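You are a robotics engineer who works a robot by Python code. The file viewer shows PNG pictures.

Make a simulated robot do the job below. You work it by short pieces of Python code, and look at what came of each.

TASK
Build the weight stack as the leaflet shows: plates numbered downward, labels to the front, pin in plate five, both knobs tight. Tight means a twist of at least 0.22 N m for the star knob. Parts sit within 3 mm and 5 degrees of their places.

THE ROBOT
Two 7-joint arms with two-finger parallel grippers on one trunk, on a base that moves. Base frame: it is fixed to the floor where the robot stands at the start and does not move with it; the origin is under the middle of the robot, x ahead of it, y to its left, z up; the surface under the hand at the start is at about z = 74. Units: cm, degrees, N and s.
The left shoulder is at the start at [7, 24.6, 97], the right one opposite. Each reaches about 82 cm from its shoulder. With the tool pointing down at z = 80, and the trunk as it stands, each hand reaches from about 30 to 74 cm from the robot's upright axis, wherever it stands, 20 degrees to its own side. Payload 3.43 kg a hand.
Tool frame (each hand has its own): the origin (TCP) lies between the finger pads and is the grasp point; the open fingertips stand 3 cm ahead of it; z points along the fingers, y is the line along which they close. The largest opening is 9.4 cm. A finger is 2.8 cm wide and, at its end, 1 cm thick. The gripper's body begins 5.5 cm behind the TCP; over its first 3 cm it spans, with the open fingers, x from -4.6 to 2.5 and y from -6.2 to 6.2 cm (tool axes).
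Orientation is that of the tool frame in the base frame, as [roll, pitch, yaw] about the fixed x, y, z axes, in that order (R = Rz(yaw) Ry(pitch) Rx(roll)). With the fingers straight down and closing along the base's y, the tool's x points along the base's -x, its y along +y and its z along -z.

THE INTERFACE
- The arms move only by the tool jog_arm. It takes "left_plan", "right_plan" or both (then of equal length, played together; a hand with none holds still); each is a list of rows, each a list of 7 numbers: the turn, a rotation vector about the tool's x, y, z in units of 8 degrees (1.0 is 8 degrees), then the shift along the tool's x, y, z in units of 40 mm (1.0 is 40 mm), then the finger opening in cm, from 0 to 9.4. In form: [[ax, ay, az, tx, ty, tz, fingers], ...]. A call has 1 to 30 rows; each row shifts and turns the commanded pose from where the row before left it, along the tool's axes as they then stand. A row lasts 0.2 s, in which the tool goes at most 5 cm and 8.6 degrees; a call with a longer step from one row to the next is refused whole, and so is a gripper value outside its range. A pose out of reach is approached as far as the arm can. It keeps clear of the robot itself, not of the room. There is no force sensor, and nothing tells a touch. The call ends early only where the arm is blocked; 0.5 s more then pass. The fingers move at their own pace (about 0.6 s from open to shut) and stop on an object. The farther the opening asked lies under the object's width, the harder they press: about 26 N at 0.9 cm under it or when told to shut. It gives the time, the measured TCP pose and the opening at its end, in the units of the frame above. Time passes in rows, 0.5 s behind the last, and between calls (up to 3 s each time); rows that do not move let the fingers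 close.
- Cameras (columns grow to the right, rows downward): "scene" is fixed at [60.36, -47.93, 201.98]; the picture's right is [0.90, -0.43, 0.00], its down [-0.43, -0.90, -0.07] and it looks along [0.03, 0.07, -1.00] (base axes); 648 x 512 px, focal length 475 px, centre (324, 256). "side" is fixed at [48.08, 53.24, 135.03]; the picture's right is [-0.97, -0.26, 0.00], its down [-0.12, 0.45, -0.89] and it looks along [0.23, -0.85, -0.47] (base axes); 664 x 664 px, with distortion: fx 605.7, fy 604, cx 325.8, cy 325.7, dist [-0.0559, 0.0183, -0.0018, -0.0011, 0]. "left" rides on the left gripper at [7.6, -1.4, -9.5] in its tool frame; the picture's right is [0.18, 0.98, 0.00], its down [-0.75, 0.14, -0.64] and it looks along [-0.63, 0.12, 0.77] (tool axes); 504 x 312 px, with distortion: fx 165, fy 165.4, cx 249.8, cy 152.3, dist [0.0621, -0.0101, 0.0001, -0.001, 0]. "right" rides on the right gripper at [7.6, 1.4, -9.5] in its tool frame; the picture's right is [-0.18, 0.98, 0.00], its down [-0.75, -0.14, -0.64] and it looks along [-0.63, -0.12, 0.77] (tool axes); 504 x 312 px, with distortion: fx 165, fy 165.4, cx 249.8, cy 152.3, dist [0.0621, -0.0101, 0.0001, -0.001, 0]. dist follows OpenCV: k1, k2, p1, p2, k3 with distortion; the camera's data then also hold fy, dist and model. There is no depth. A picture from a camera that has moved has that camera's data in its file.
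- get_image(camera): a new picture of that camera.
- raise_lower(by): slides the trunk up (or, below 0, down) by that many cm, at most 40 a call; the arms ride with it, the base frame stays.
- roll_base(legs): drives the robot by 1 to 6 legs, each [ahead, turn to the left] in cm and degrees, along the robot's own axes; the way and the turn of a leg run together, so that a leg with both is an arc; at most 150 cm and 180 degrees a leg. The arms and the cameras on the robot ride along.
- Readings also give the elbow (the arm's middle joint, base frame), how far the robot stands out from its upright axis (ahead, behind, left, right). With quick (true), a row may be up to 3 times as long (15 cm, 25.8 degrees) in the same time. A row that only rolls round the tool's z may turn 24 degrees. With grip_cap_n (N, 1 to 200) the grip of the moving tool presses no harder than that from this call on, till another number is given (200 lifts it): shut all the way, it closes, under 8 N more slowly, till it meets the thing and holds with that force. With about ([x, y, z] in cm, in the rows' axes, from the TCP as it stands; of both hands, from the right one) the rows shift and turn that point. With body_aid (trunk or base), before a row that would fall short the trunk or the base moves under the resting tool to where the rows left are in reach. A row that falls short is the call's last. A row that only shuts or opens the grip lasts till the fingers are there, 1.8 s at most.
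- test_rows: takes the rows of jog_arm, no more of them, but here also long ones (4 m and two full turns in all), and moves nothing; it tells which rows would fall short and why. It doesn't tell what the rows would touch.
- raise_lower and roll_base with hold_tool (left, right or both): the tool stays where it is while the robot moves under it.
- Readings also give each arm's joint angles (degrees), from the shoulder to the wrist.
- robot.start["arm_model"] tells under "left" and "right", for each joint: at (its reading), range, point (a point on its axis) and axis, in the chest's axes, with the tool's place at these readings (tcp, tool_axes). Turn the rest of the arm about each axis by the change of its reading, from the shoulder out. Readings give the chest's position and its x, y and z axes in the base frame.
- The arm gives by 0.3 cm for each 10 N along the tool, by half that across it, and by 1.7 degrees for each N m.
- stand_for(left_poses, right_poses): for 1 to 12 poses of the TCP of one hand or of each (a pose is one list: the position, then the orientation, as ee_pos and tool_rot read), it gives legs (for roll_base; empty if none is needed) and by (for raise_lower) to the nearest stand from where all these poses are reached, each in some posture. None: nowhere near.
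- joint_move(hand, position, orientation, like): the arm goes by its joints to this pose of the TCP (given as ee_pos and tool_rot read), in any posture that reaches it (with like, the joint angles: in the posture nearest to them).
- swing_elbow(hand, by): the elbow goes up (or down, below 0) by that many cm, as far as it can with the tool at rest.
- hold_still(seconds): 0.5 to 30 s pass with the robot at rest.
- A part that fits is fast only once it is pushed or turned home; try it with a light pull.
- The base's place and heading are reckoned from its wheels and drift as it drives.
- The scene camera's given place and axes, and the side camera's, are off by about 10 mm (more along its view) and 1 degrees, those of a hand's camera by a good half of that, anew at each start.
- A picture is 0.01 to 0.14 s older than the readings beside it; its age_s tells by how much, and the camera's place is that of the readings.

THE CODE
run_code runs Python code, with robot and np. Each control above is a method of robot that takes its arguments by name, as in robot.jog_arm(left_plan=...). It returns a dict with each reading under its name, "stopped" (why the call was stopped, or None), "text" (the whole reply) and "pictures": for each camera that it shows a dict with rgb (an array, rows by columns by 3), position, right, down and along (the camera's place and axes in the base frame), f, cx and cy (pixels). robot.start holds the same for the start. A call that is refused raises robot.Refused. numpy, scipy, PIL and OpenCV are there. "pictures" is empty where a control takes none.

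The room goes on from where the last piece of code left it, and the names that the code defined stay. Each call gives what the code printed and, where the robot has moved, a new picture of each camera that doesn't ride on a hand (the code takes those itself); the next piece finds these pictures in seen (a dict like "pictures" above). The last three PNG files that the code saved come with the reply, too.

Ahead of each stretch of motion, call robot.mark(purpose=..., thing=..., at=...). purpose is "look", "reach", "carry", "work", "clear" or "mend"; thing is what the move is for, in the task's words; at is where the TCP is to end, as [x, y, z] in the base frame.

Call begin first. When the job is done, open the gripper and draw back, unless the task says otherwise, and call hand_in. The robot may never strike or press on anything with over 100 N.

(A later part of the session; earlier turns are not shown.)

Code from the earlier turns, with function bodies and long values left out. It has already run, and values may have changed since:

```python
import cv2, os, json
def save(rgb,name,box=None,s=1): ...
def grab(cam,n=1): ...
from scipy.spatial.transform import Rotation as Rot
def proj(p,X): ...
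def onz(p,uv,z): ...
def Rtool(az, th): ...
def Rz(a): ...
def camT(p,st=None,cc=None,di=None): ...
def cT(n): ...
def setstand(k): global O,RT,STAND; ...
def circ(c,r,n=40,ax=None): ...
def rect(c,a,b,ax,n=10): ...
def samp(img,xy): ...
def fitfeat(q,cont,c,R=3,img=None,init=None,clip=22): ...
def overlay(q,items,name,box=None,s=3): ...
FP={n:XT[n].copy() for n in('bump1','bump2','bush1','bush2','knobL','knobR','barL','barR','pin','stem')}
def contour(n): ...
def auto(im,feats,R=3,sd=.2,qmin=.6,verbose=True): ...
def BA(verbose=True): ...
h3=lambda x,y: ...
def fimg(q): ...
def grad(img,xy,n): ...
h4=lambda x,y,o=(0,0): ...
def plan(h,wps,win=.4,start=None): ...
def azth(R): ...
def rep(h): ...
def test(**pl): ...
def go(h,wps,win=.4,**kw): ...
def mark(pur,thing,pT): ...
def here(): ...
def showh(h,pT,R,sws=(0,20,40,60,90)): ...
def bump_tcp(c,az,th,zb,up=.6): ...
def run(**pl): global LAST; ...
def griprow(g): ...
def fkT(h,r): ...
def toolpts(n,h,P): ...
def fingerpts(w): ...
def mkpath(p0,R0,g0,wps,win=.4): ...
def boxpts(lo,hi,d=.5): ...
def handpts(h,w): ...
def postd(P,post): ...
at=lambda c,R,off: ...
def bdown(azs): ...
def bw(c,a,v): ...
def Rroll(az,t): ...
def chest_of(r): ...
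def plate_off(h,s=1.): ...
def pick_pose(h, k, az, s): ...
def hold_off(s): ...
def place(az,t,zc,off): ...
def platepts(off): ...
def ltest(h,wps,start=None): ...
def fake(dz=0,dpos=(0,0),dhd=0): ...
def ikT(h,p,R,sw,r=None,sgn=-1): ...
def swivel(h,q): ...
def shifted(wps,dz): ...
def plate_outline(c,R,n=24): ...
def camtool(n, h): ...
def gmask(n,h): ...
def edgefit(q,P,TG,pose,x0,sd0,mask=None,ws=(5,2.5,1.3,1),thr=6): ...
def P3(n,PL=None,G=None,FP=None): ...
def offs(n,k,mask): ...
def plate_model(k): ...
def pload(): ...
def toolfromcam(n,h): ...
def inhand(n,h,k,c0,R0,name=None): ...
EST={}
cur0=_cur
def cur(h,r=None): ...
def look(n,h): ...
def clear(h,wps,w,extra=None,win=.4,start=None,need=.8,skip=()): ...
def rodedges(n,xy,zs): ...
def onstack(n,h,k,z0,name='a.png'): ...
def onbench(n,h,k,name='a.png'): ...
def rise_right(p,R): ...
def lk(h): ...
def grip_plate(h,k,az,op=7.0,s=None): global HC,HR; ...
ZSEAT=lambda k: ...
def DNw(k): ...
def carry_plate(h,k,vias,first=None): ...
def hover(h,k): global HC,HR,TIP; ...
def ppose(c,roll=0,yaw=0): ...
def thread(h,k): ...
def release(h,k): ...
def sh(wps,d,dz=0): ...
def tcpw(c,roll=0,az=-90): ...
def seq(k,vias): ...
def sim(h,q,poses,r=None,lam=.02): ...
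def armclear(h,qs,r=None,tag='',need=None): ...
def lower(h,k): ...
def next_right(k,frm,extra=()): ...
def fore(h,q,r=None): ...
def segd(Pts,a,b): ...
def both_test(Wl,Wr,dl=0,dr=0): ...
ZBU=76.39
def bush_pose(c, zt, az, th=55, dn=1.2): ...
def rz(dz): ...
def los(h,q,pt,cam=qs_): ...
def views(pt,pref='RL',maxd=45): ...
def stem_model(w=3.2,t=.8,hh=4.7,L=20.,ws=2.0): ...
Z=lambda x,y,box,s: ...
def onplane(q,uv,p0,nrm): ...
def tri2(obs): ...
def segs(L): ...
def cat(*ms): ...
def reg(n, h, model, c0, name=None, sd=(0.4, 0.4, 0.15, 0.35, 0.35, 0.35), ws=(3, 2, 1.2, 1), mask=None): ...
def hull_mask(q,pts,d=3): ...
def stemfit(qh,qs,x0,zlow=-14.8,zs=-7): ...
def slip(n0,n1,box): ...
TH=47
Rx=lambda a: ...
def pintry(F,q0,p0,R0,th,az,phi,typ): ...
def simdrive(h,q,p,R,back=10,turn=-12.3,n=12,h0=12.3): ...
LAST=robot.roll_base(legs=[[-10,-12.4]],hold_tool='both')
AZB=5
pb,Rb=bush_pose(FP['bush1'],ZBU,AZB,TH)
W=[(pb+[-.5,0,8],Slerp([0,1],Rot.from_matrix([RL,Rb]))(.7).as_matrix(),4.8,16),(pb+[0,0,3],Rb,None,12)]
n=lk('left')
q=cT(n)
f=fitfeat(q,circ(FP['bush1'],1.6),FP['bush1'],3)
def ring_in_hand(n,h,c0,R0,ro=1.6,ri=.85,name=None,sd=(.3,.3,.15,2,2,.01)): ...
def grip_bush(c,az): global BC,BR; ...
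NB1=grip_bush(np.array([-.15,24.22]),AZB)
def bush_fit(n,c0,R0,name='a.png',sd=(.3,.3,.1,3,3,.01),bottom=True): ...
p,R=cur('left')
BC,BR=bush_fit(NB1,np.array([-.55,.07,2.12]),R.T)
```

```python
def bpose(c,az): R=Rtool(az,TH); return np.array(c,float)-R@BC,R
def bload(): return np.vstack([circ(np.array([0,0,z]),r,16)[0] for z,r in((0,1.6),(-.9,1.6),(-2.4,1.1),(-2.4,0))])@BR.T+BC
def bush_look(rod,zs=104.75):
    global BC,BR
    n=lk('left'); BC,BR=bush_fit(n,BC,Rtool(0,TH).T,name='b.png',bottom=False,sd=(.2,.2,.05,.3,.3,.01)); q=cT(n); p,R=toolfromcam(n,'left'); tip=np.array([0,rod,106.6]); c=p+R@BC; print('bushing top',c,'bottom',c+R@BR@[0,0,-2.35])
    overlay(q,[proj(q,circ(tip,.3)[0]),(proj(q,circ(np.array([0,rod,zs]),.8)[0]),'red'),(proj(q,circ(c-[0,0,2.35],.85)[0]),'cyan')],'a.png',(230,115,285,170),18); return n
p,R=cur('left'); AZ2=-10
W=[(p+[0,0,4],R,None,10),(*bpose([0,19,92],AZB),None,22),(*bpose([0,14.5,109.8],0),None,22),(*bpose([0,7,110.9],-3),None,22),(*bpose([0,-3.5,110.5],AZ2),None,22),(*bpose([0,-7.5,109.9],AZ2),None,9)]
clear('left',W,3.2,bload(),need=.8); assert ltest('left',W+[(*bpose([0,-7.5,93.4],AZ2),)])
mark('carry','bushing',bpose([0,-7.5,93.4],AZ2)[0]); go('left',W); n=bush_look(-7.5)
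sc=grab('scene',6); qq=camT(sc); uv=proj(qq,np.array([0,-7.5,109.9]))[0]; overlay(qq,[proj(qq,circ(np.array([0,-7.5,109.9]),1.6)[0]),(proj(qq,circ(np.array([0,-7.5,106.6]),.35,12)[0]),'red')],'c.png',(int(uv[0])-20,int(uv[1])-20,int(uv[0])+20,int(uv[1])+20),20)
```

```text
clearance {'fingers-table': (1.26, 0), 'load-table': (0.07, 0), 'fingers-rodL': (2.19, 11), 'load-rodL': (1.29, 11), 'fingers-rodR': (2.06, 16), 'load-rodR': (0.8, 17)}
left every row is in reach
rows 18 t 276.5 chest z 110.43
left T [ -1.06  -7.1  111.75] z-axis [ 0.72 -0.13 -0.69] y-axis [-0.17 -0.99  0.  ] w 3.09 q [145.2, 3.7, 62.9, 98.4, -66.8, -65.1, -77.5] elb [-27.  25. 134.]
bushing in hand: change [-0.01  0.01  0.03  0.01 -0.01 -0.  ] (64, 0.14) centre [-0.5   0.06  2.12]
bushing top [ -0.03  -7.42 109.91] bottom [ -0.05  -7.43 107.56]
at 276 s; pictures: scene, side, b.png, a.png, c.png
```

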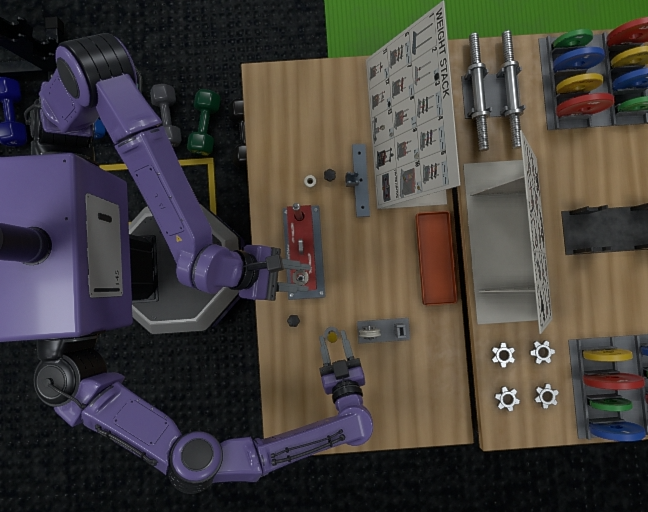

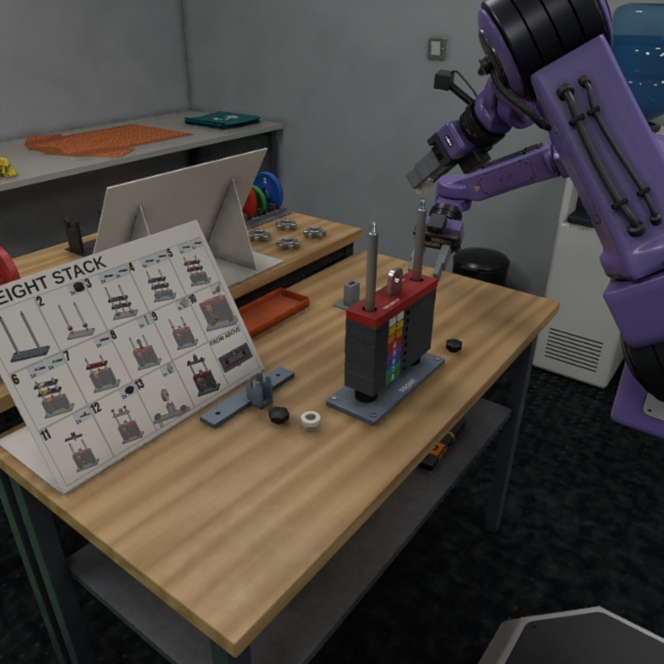

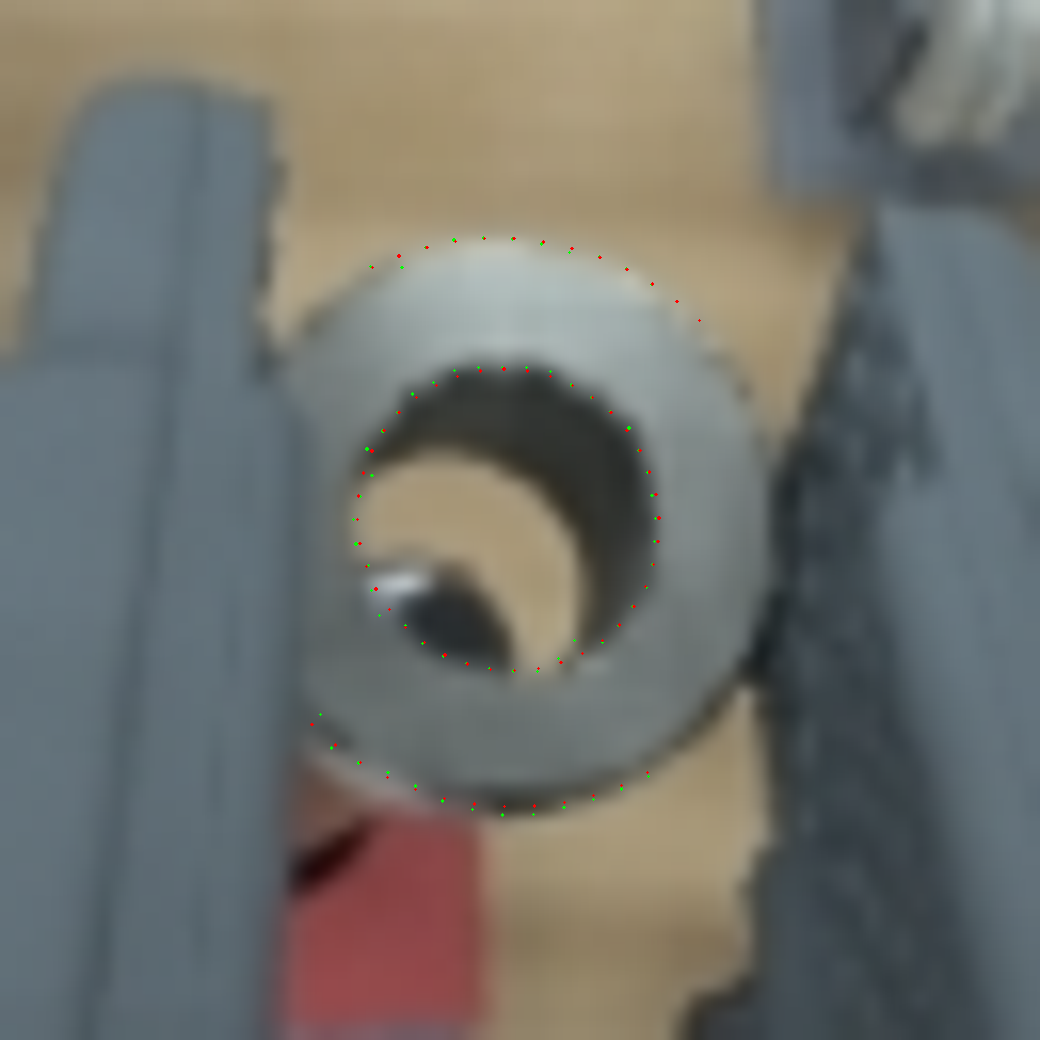

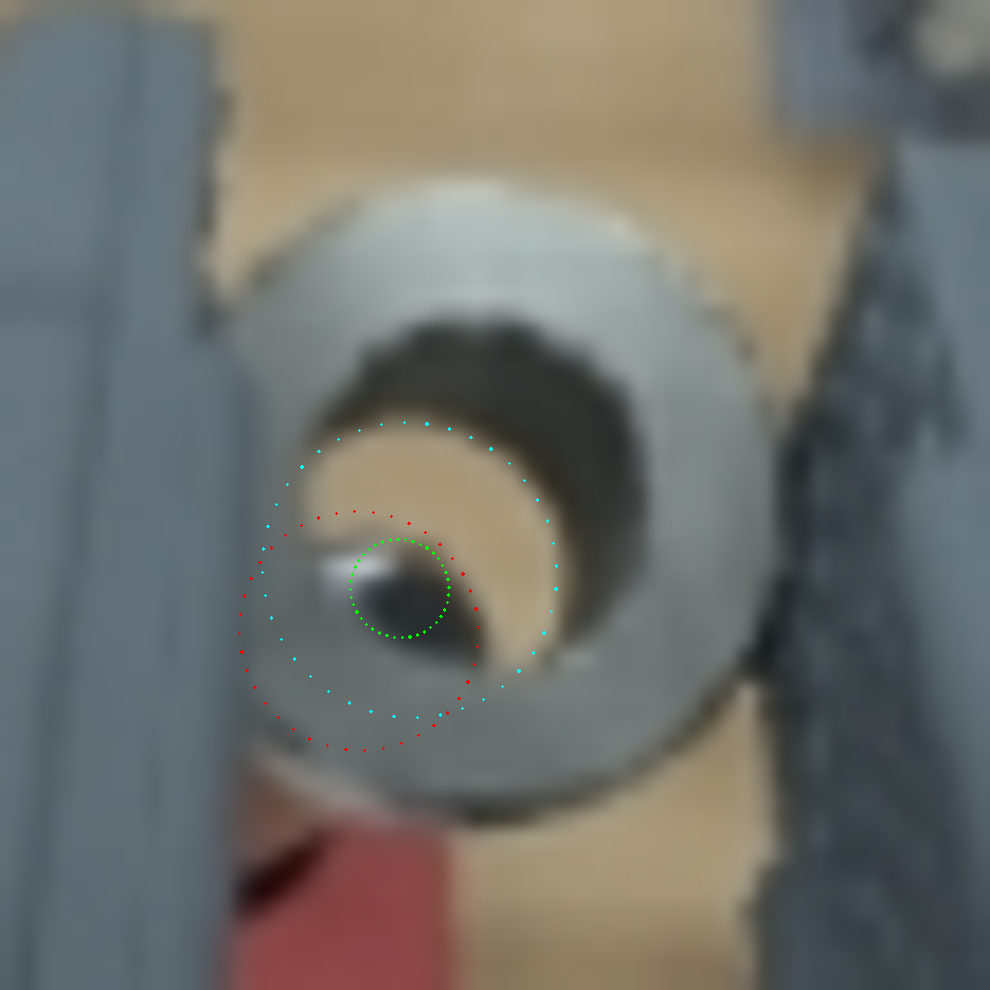

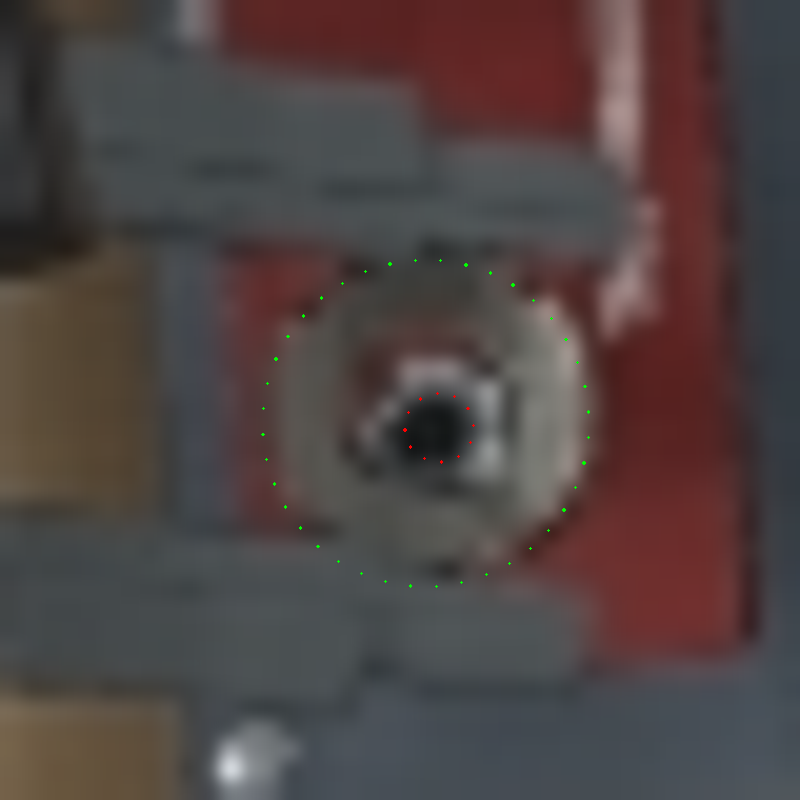

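```python
t=bpose([0,-7.52,105.4],AZ2); go('left',[(*bpose([0,-7.52,109.2],AZ2),None,2),(*bpose([0,-7.52,107.6],AZ2),None,4),(*t,None,2.5)]); print('err',cur('left')[0]-t[0]); n=bush_look(-7.5)
```

```text
rows 11 t 279.0 chest z 110.23
left T [ -1.17  -7.22 107.18] z-axis [ 0.72 -0.13 -0.68] y-axis [-0.18 -0.98  0.  ] w 3.09 q [143.2, 1.8, 59.8, 102.0, -74.6, -60.7, -71.3] elb [-26.  24. 133.]
err [ 0.01  0.02 -0.03]
bushing in hand: change [-0.08  0.04  0.22 -0.01 -0.02  0.  ] (66, 0.2) centre [-0.4   0.02  1.91]
bushing top [ -0.01  -7.52 105.66] bottom [ -0.01  -7.53 103.31]
at 279 s; pictures: scene, side, b.png, a.png
```

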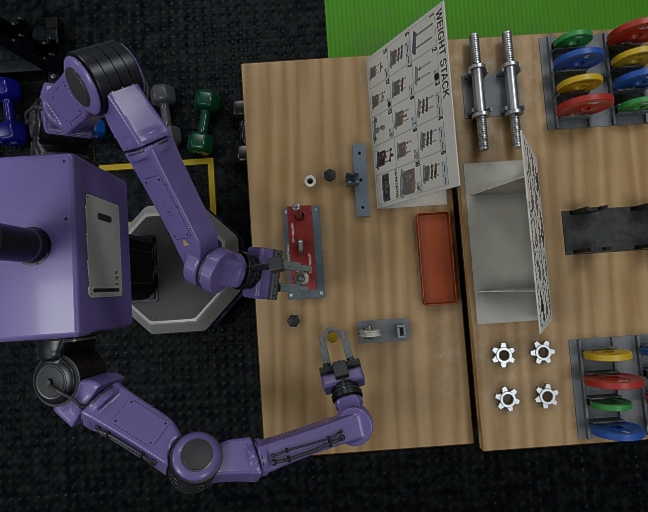

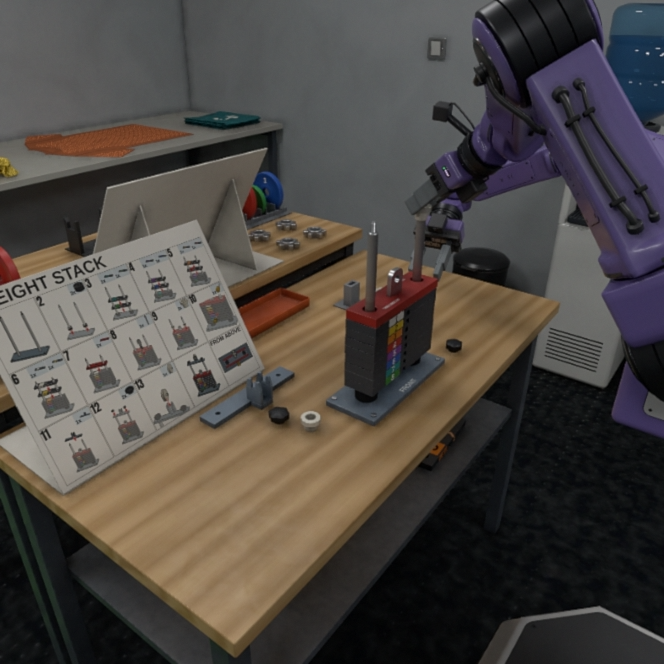

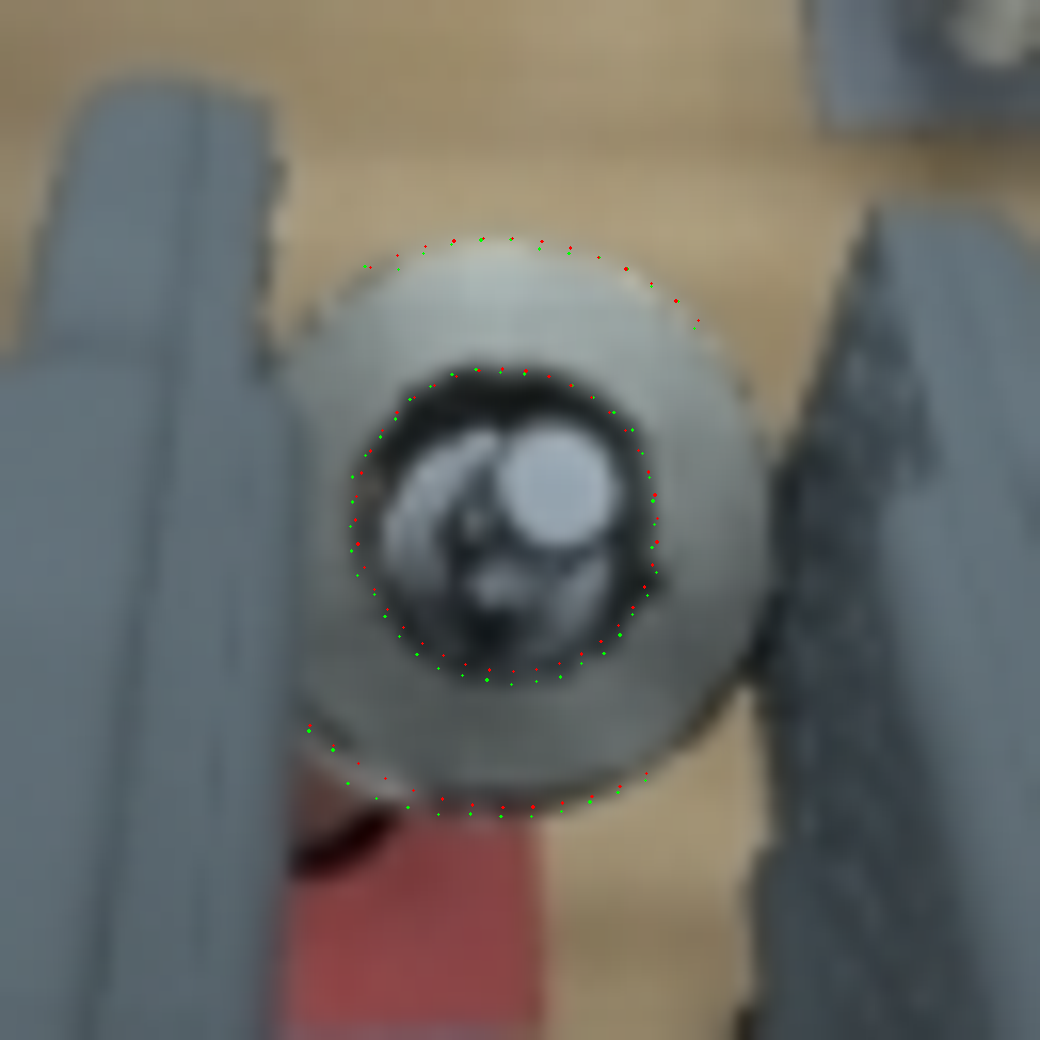

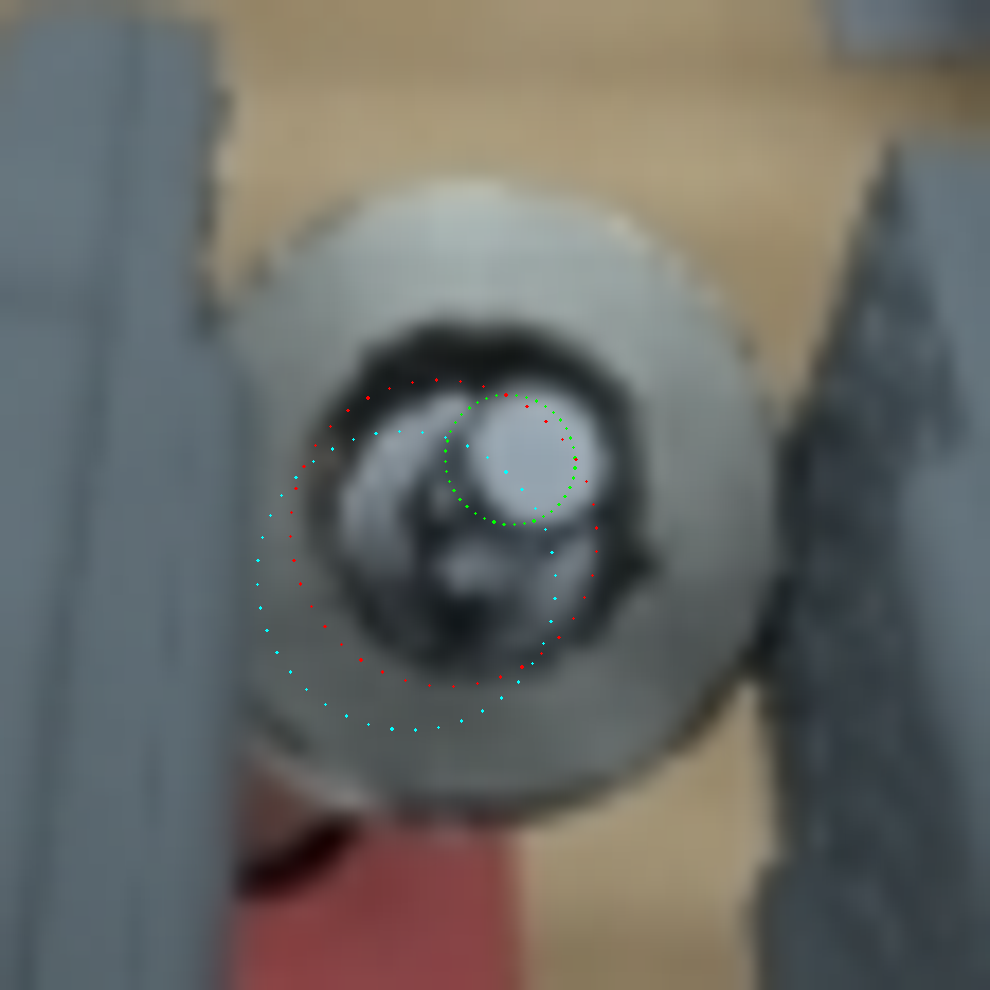

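```python
BC=np.array([-.51,.06,2.13]); t=bpose([0,-7.54,93.55],AZ2); W=[(*bpose([0,-7.54,95.1],AZ2),None,10),(*t,None,2.2)]
clear('left',W,3.2,need=.5); go('left',W); print('err',cur('left')[0]-t[0]); n=lk('left'); save(cT(n)['rgb'],'a.png',(190,80,320,200),9)
sd=grab('side',8); qq=camT(sd); c=np.array([0,-7.5,93.0]); uv=proj(qq,c)[0]; overlay(qq,[proj(qq,circ(c,1.6)[0]),(proj(qq,circ(c-[0,0,.9],1.6)[0]),'red')],'b.png',(int(uv[0])-30,int(uv[1])-30,int(uv[0])+30,int(uv[1])+30),16)
```

```text
clearance {'fingers-rodR': (0.77, 1), 'body-rodR': (2.71, 4), 'fingers-stem': (2.02, 10), 'camera-rodR': (1.79, 10)}
rows 11 t 281.4 chest z 110.29
left T [-1.13 -7.28 96.03] z-axis [ 0.73 -0.13 -0.67] y-axis [-0.18 -0.98 -0.01] w 3.09 q [135.4, -7.0, 51.2, 104.4, -93.3, -55.0, -53.0] elb [-23.  20. 129.]
err [ 0.06 -0.01  0.65]
at 281 s; pictures: scene, side, a.png, b.png
```

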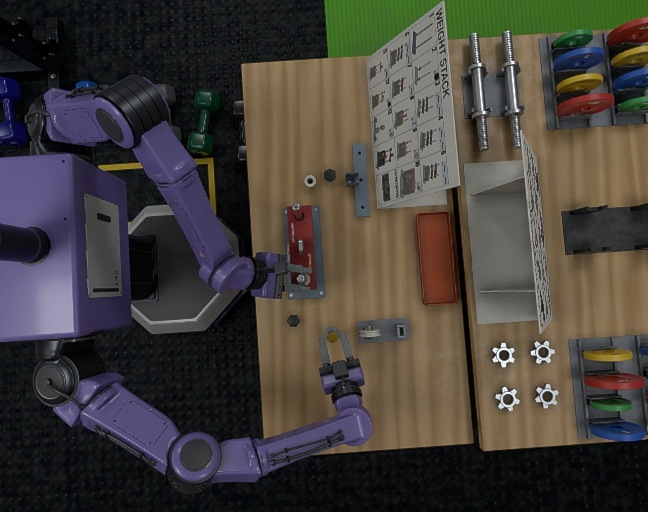

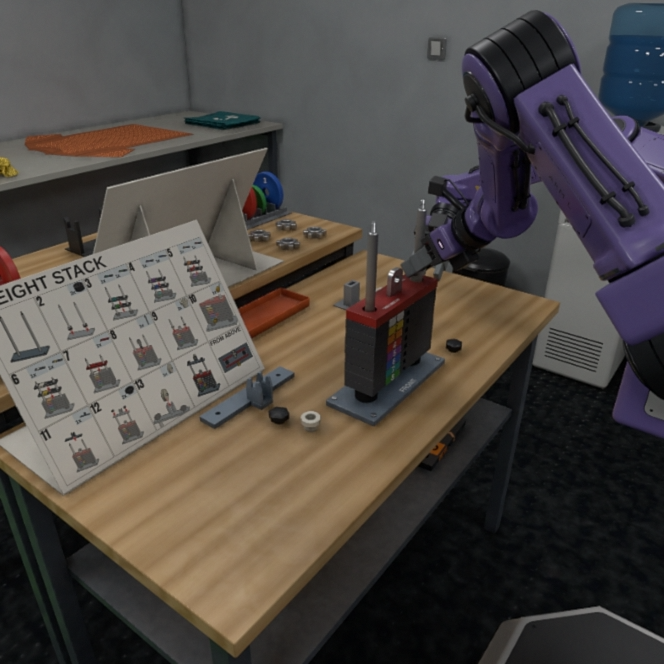

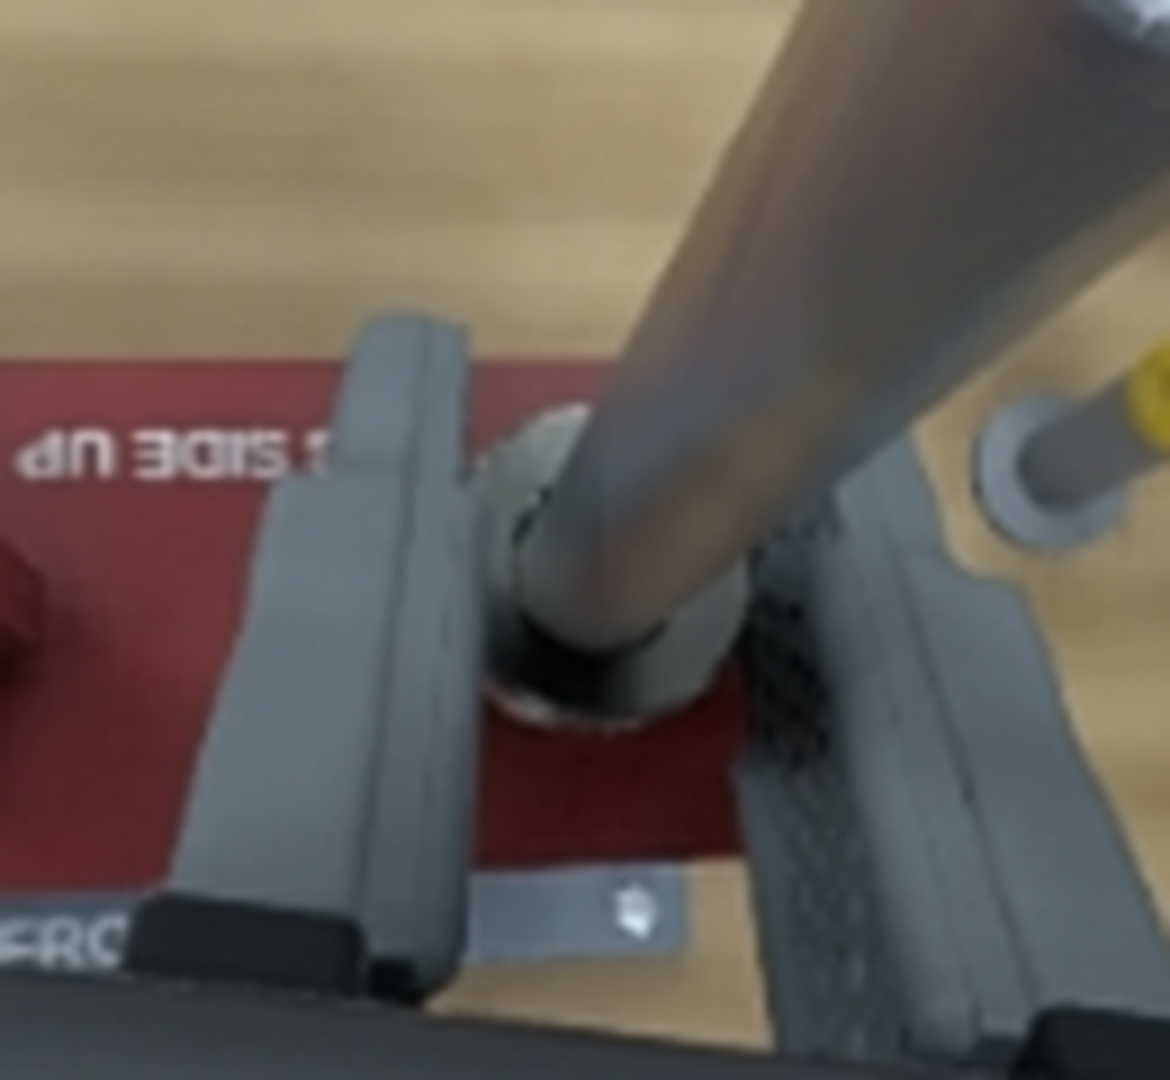

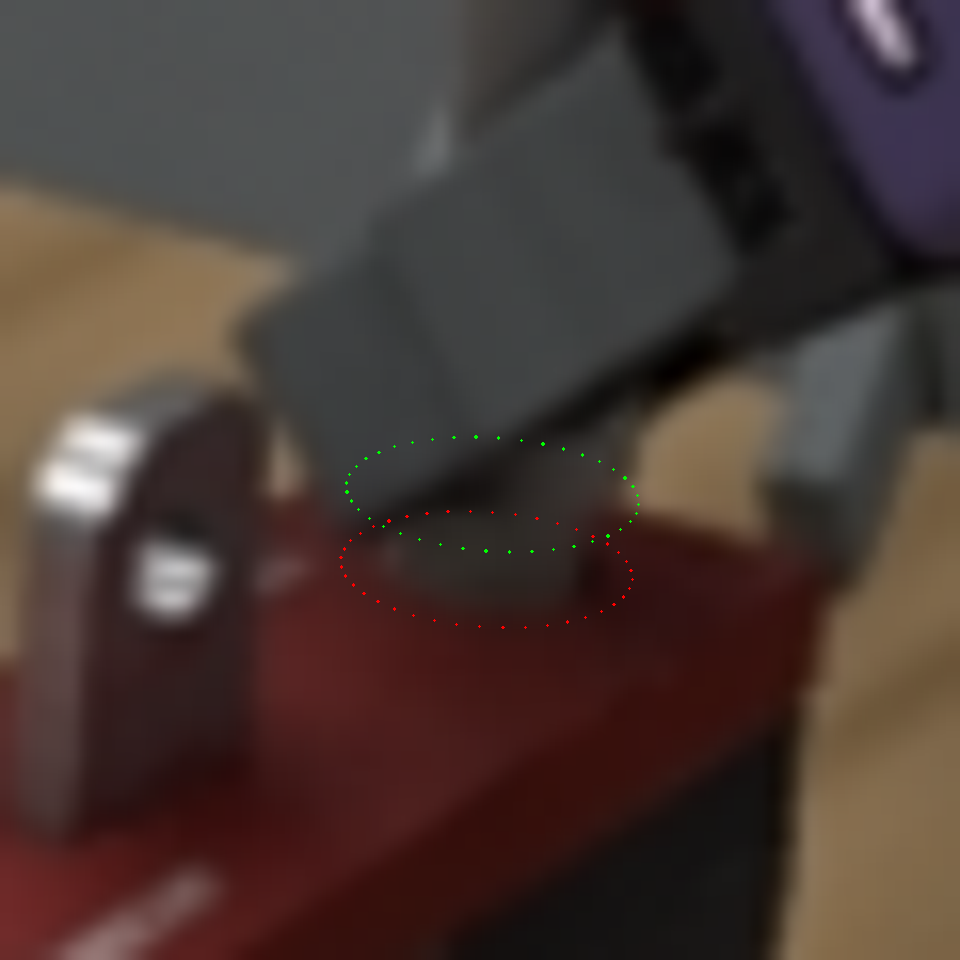

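```python
sc=grab('scene',10); qq=camT(sc)
def redfit(q,mask=None,name=None,box=None,s=12,z=92.1):
    P,TG=segs([([-2.9,-9.5,0],[-2.9,9.5,0],40),([2.9,-9.5,0],[2.9,9.5,0],40),([-2.6,10,0],[2.6,10,0],12),([-2.6,-10,0],[2.6,-10,0],12)])
    img=q['rgb'].astype(float); q2=dict(q); r=np.clip(128+1.5*(img[...,0]-img[...,1]),0,255); 
    x,c,R,e,st=edgefit(q,P,TG,lambda x:(np.array([x[0],x[1],z]),Rz(x[2])),np.zeros(3),np.array([.4,.4,2]),mask,ws=(2,1.3,1),thr=4)
    print('red plate',x,st)
    if name: overlay(q,[e,(proj(q,circ(np.array([0,7.5,z]),1.15)[0]),'cyan'),(proj(q,circ(np.array([0,7.5,104.75]),.8)[0]),'cyan')],name,box,s)
    return x
redfit(qq,None,'a.png',(270,195,340,305))
sd=grab('side',10); q=camT(sd); c=np.array([0,7.5,92.1]); uv=proj(q,c)[0]
overlay(q,[proj(q,circ(c,1.15)[0]),(proj(q,circ(c,.8)[0]),'cyan'),(proj(q,np.array([[s*2.9,t*10,z] for s in(1,-1) for t in(1,-1) for z in (90.5,92.1)])),'yellow')],'b.png',(340,265,445,345),14)
qr=cT(lk('right')); save(qr['rgb'],'c.png',(225,50,315,200),8)
```

```text
red plate [ 0.08 -0.19 -0.02] (99, 0.2)
at 281 s; pictures: a.png, b.png, c.png
```

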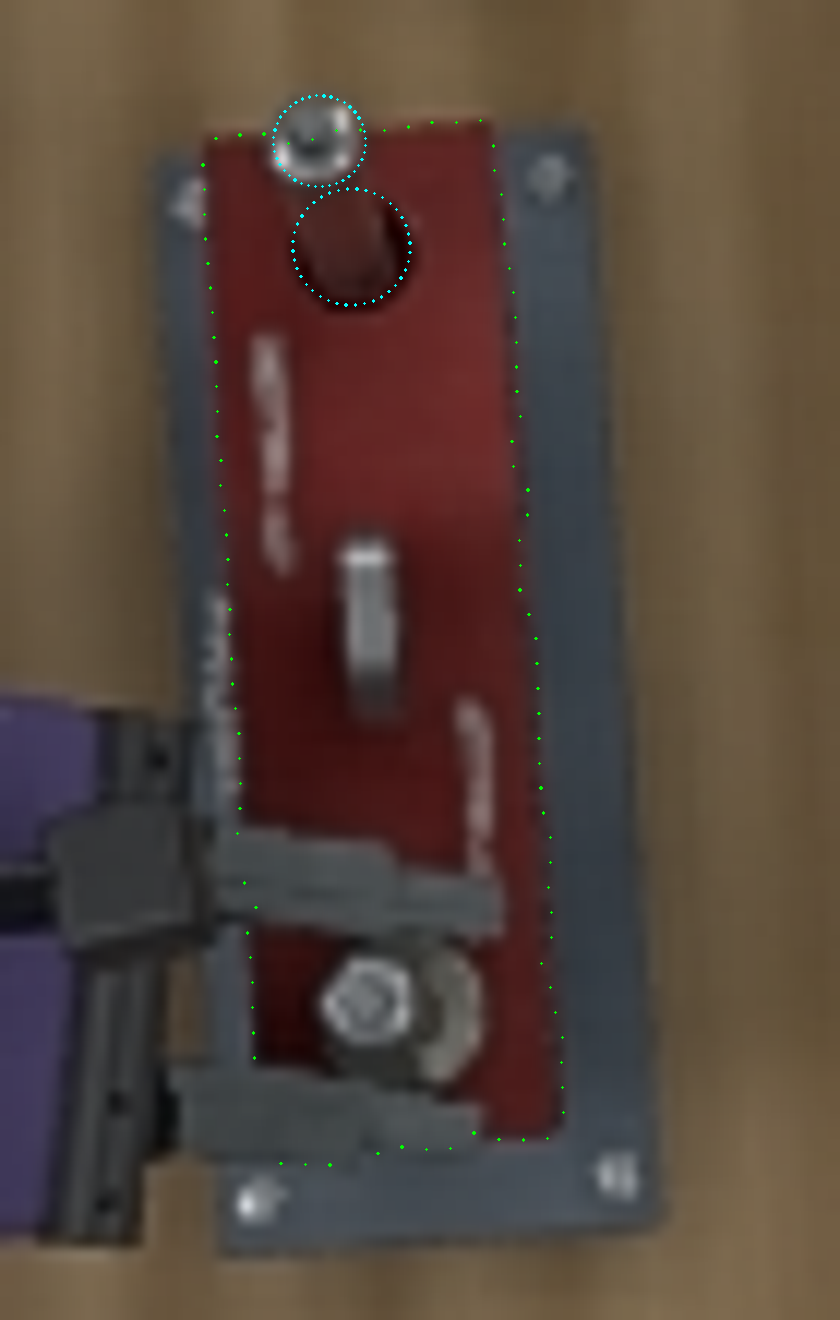

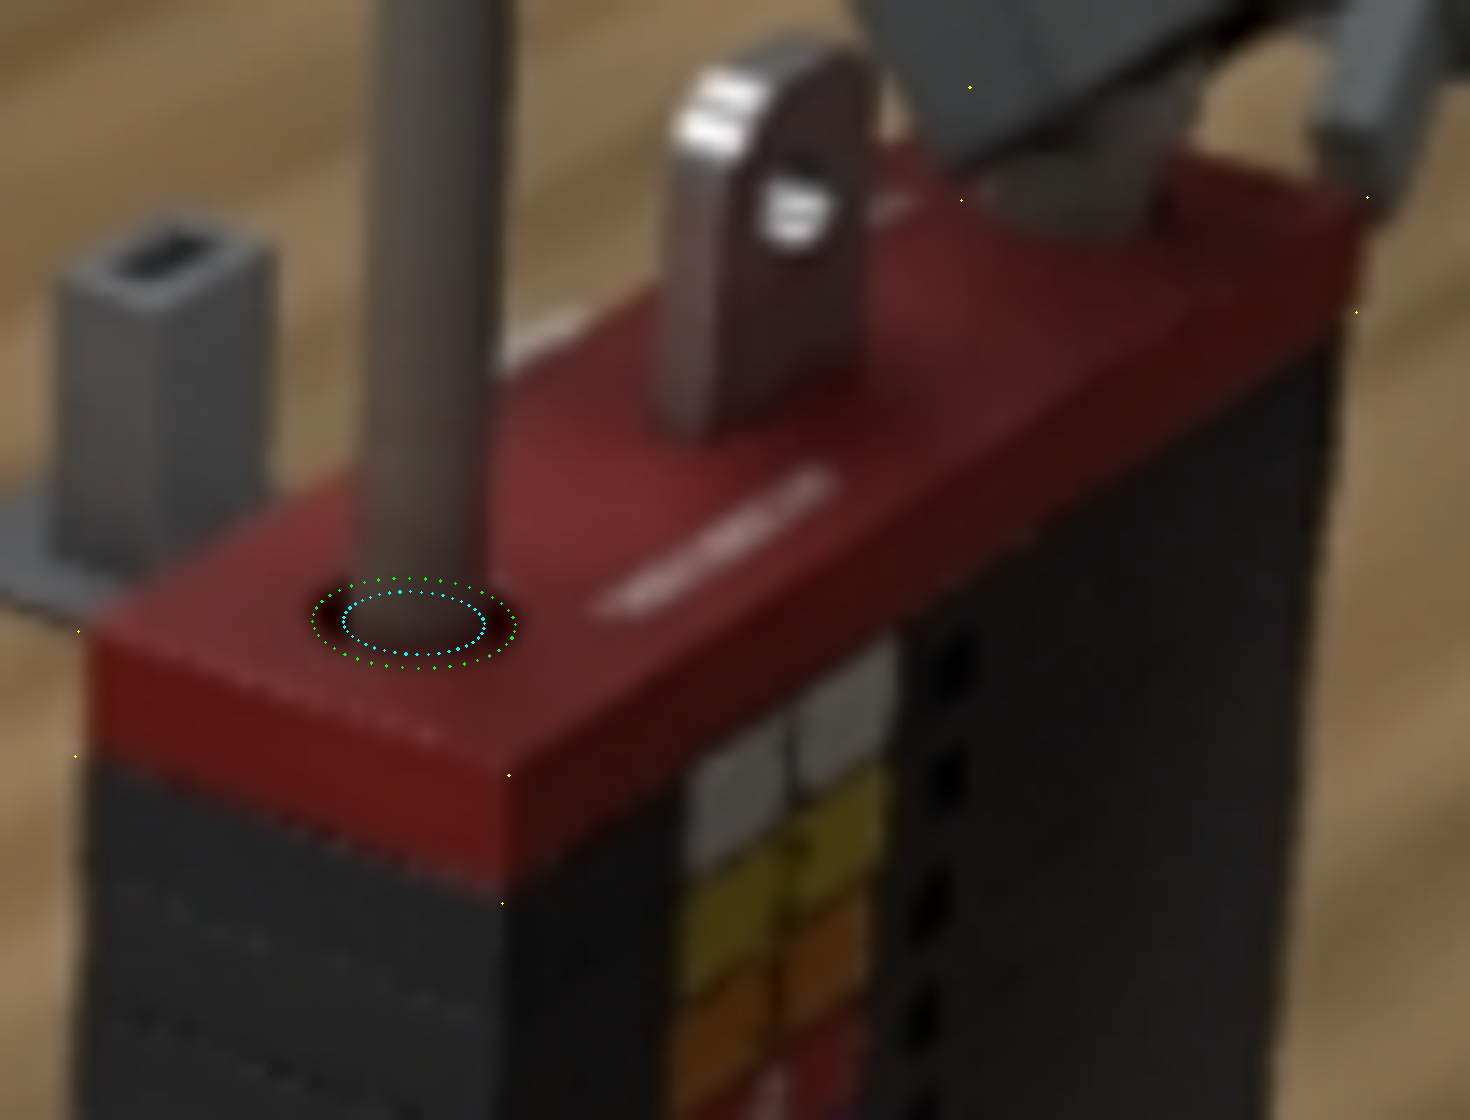

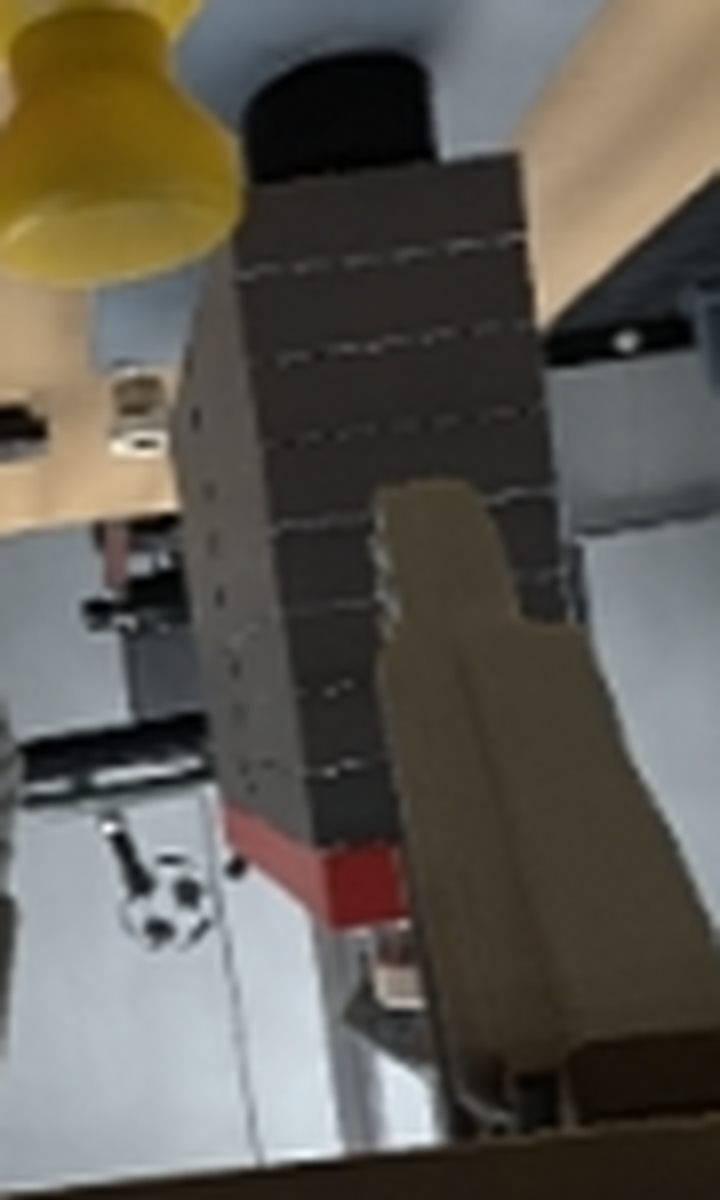

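```python
p,R=cur0('left'); c=p+R@BC; print(c)
def about(p,R,c,a,d=(0,0,0)): return c+Rz(a)@(p-c)+np.array(d),Rz(a)@R
mark('work','bushing',p+[0,0,-.65]); EST.clear()
go('left',[(*about(p,R,c,-9,(0,0,-.15)),None,5,22),(*about(p,R,c,6,(0,0,-.25)),None,5,22),(*about(p,R,c,0,(0,0,-.25)),None,5,22)],win=.2)
n=lk('left'); p2,R2=cur('left'); print('top now',p2+R2@BC); save(cT(n)['rgb'],'a.png',(190,80,320,200),9)
sd=grab('side',8); qq=camT(sd); c=np.array([0,-7.5,93.0]); uv=proj(qq,c)[0]; overlay(qq,[proj(qq,circ(c,1.6)[0]),(proj(qq,circ(c-[0,0,.9],1.6)[0]),'red')],'b.png',(int(uv[0])-30,int(uv[1])-30,int(uv[0])+30,int(uv[1])+30),16); redfit(camT(grab('scene',10)))
```

```text
[ 0.08 -7.55 94.22]
rows 8 t 283.3 chest z 110.32
left T [-1.06 -7.17 95.2 ] z-axis [ 0.72 -0.12 -0.68] y-axis [-0.17 -0.99 -0.  ] w 3.09 q [134.8, -7.3, 50.9, 104.2, -93.2, -54.6, -52.7] elb [-23.  20. 129.]
top now [-0.04 -7.48 93.3 ]
red plate [ 0.09 -0.1  -0.  ] (96, 0.21)
at 283 s; pictures: scene, side, a.png, b.png
```

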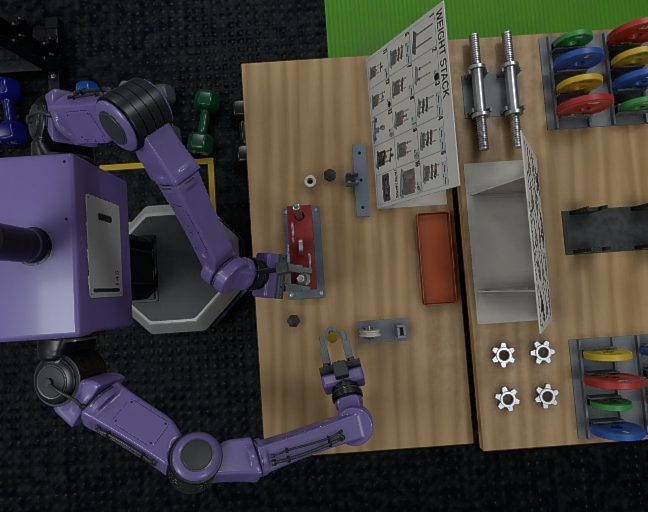

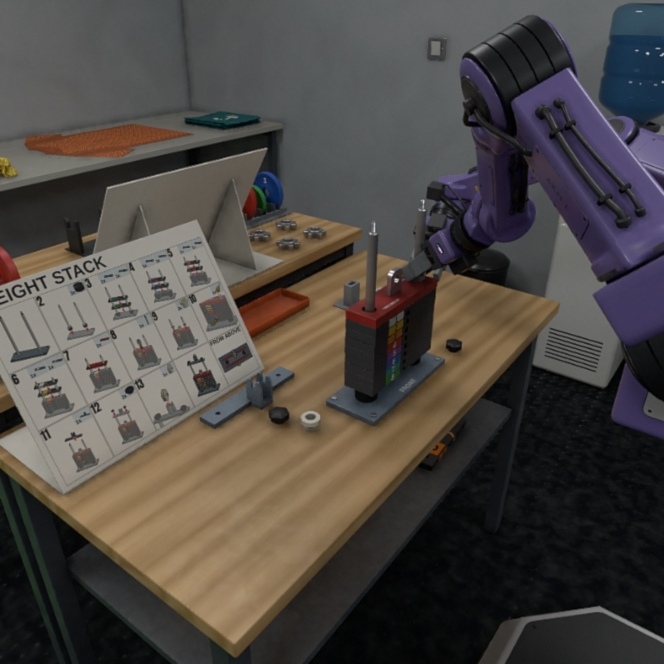

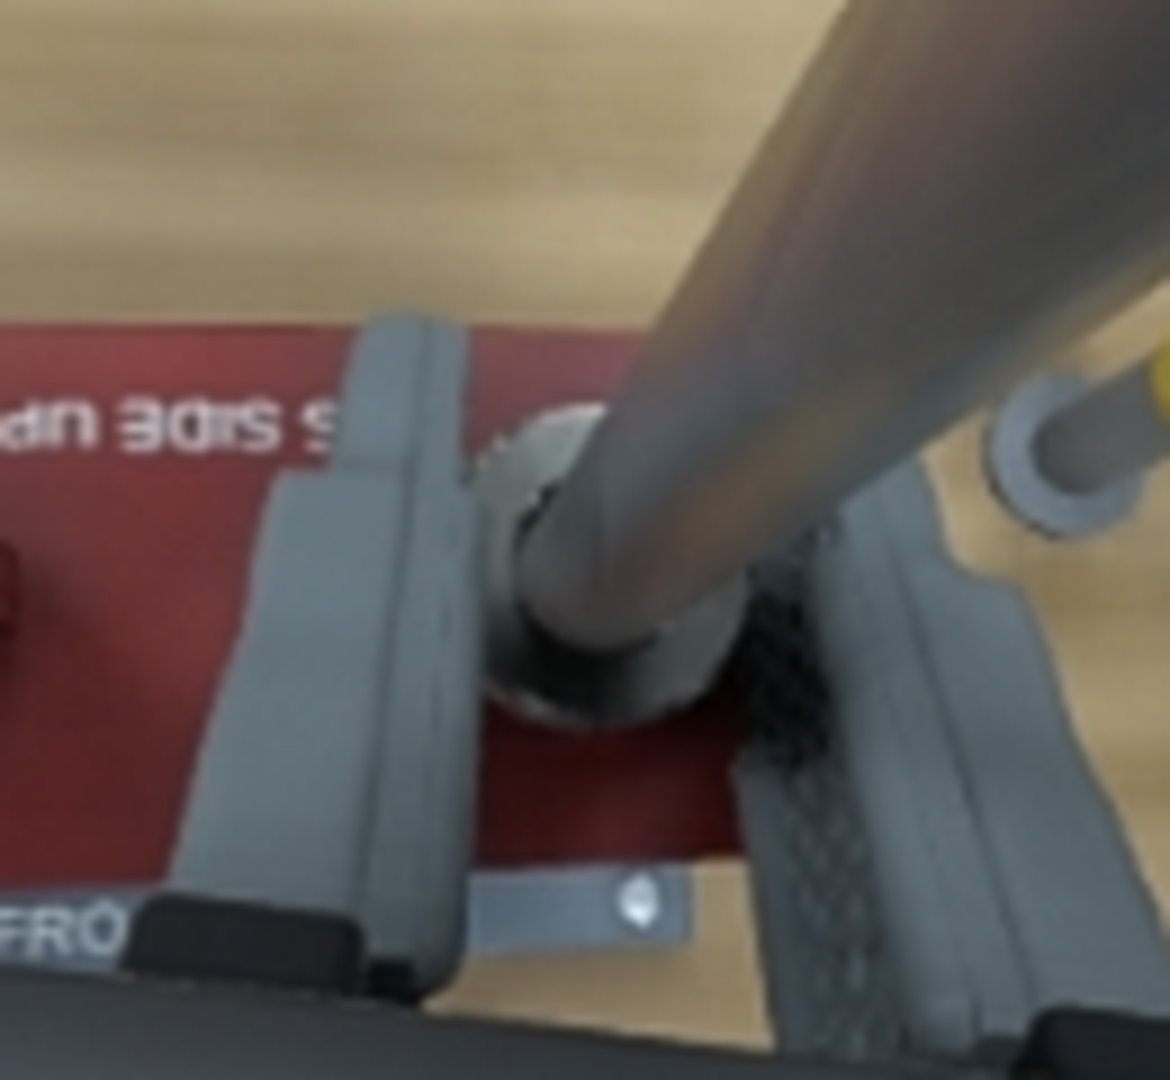

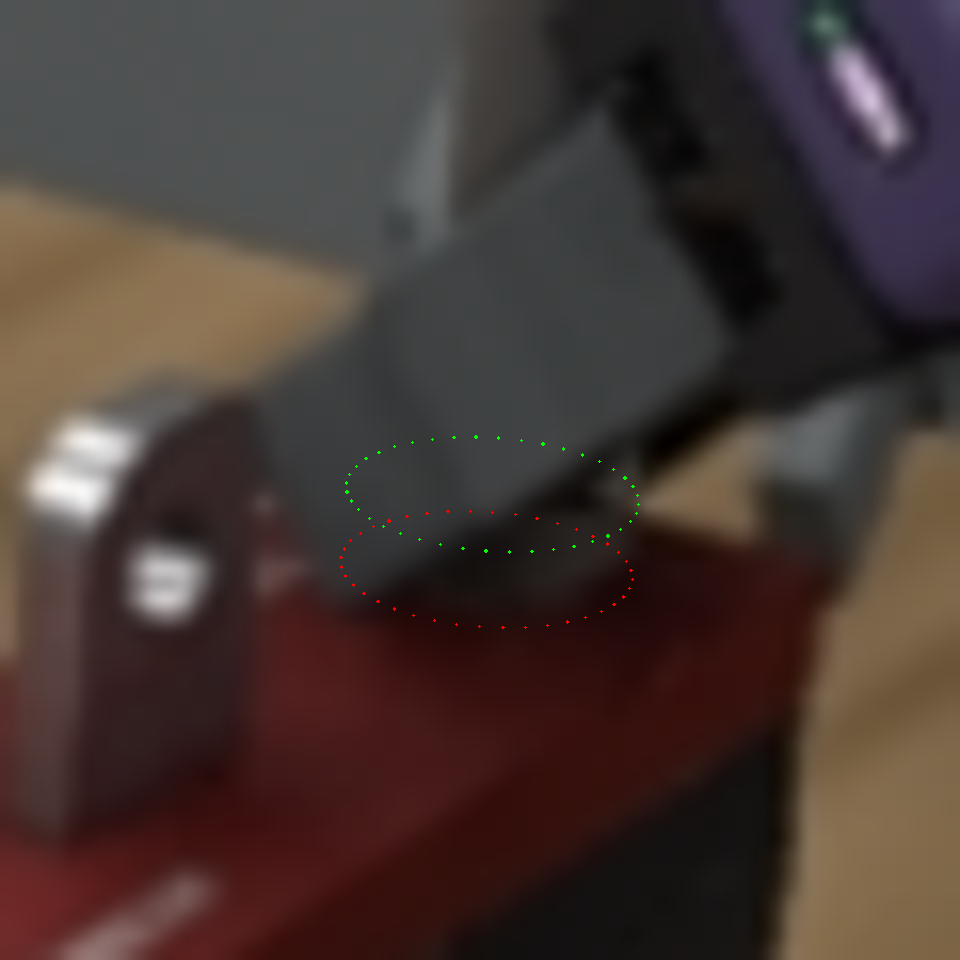

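```python
mark('clear','bushing',cur('left')[0]); run(left=griprow(4.8)); n=lk('left'); q=cT(n); c=np.array([0,-7.5,93.0])
overlay(q,[proj(q,circ(c,1.6)[0]),(proj(q,circ(c+[0,0,.3],1.6)[0]),'red')],'a.png',(215,100,300,185),12)
sd=grab('side',8); qq=camT(sd); uv=proj(qq,c)[0]; overlay(qq,[proj(qq,circ(c,1.6)[0]),(proj(qq,circ(c-[0,0,.9],1.6)[0]),'red')],'b.png',(int(uv[0])-30,int(uv[1])-30,int(uv[0])+30,int(uv[1])+30),16)
qr=cT(lk('right')); save(qr['rgb'],'c.png',(250,140,300,200),14)
```

```text
rows 1 t 284.0 chest z 110.32
left T [-0.99 -7.02 95.24] z-axis [ 0.72 -0.12 -0.68] y-axis [-0.17 -0.99 -0.01] w 4.78 q [134.9, -7.3, 50.8, 104.2, -92.9, -54.7, -53.2] elb [-23.  20. 129.]
at 284 s; pictures: scene, side, a.png, b.png, c.png
```

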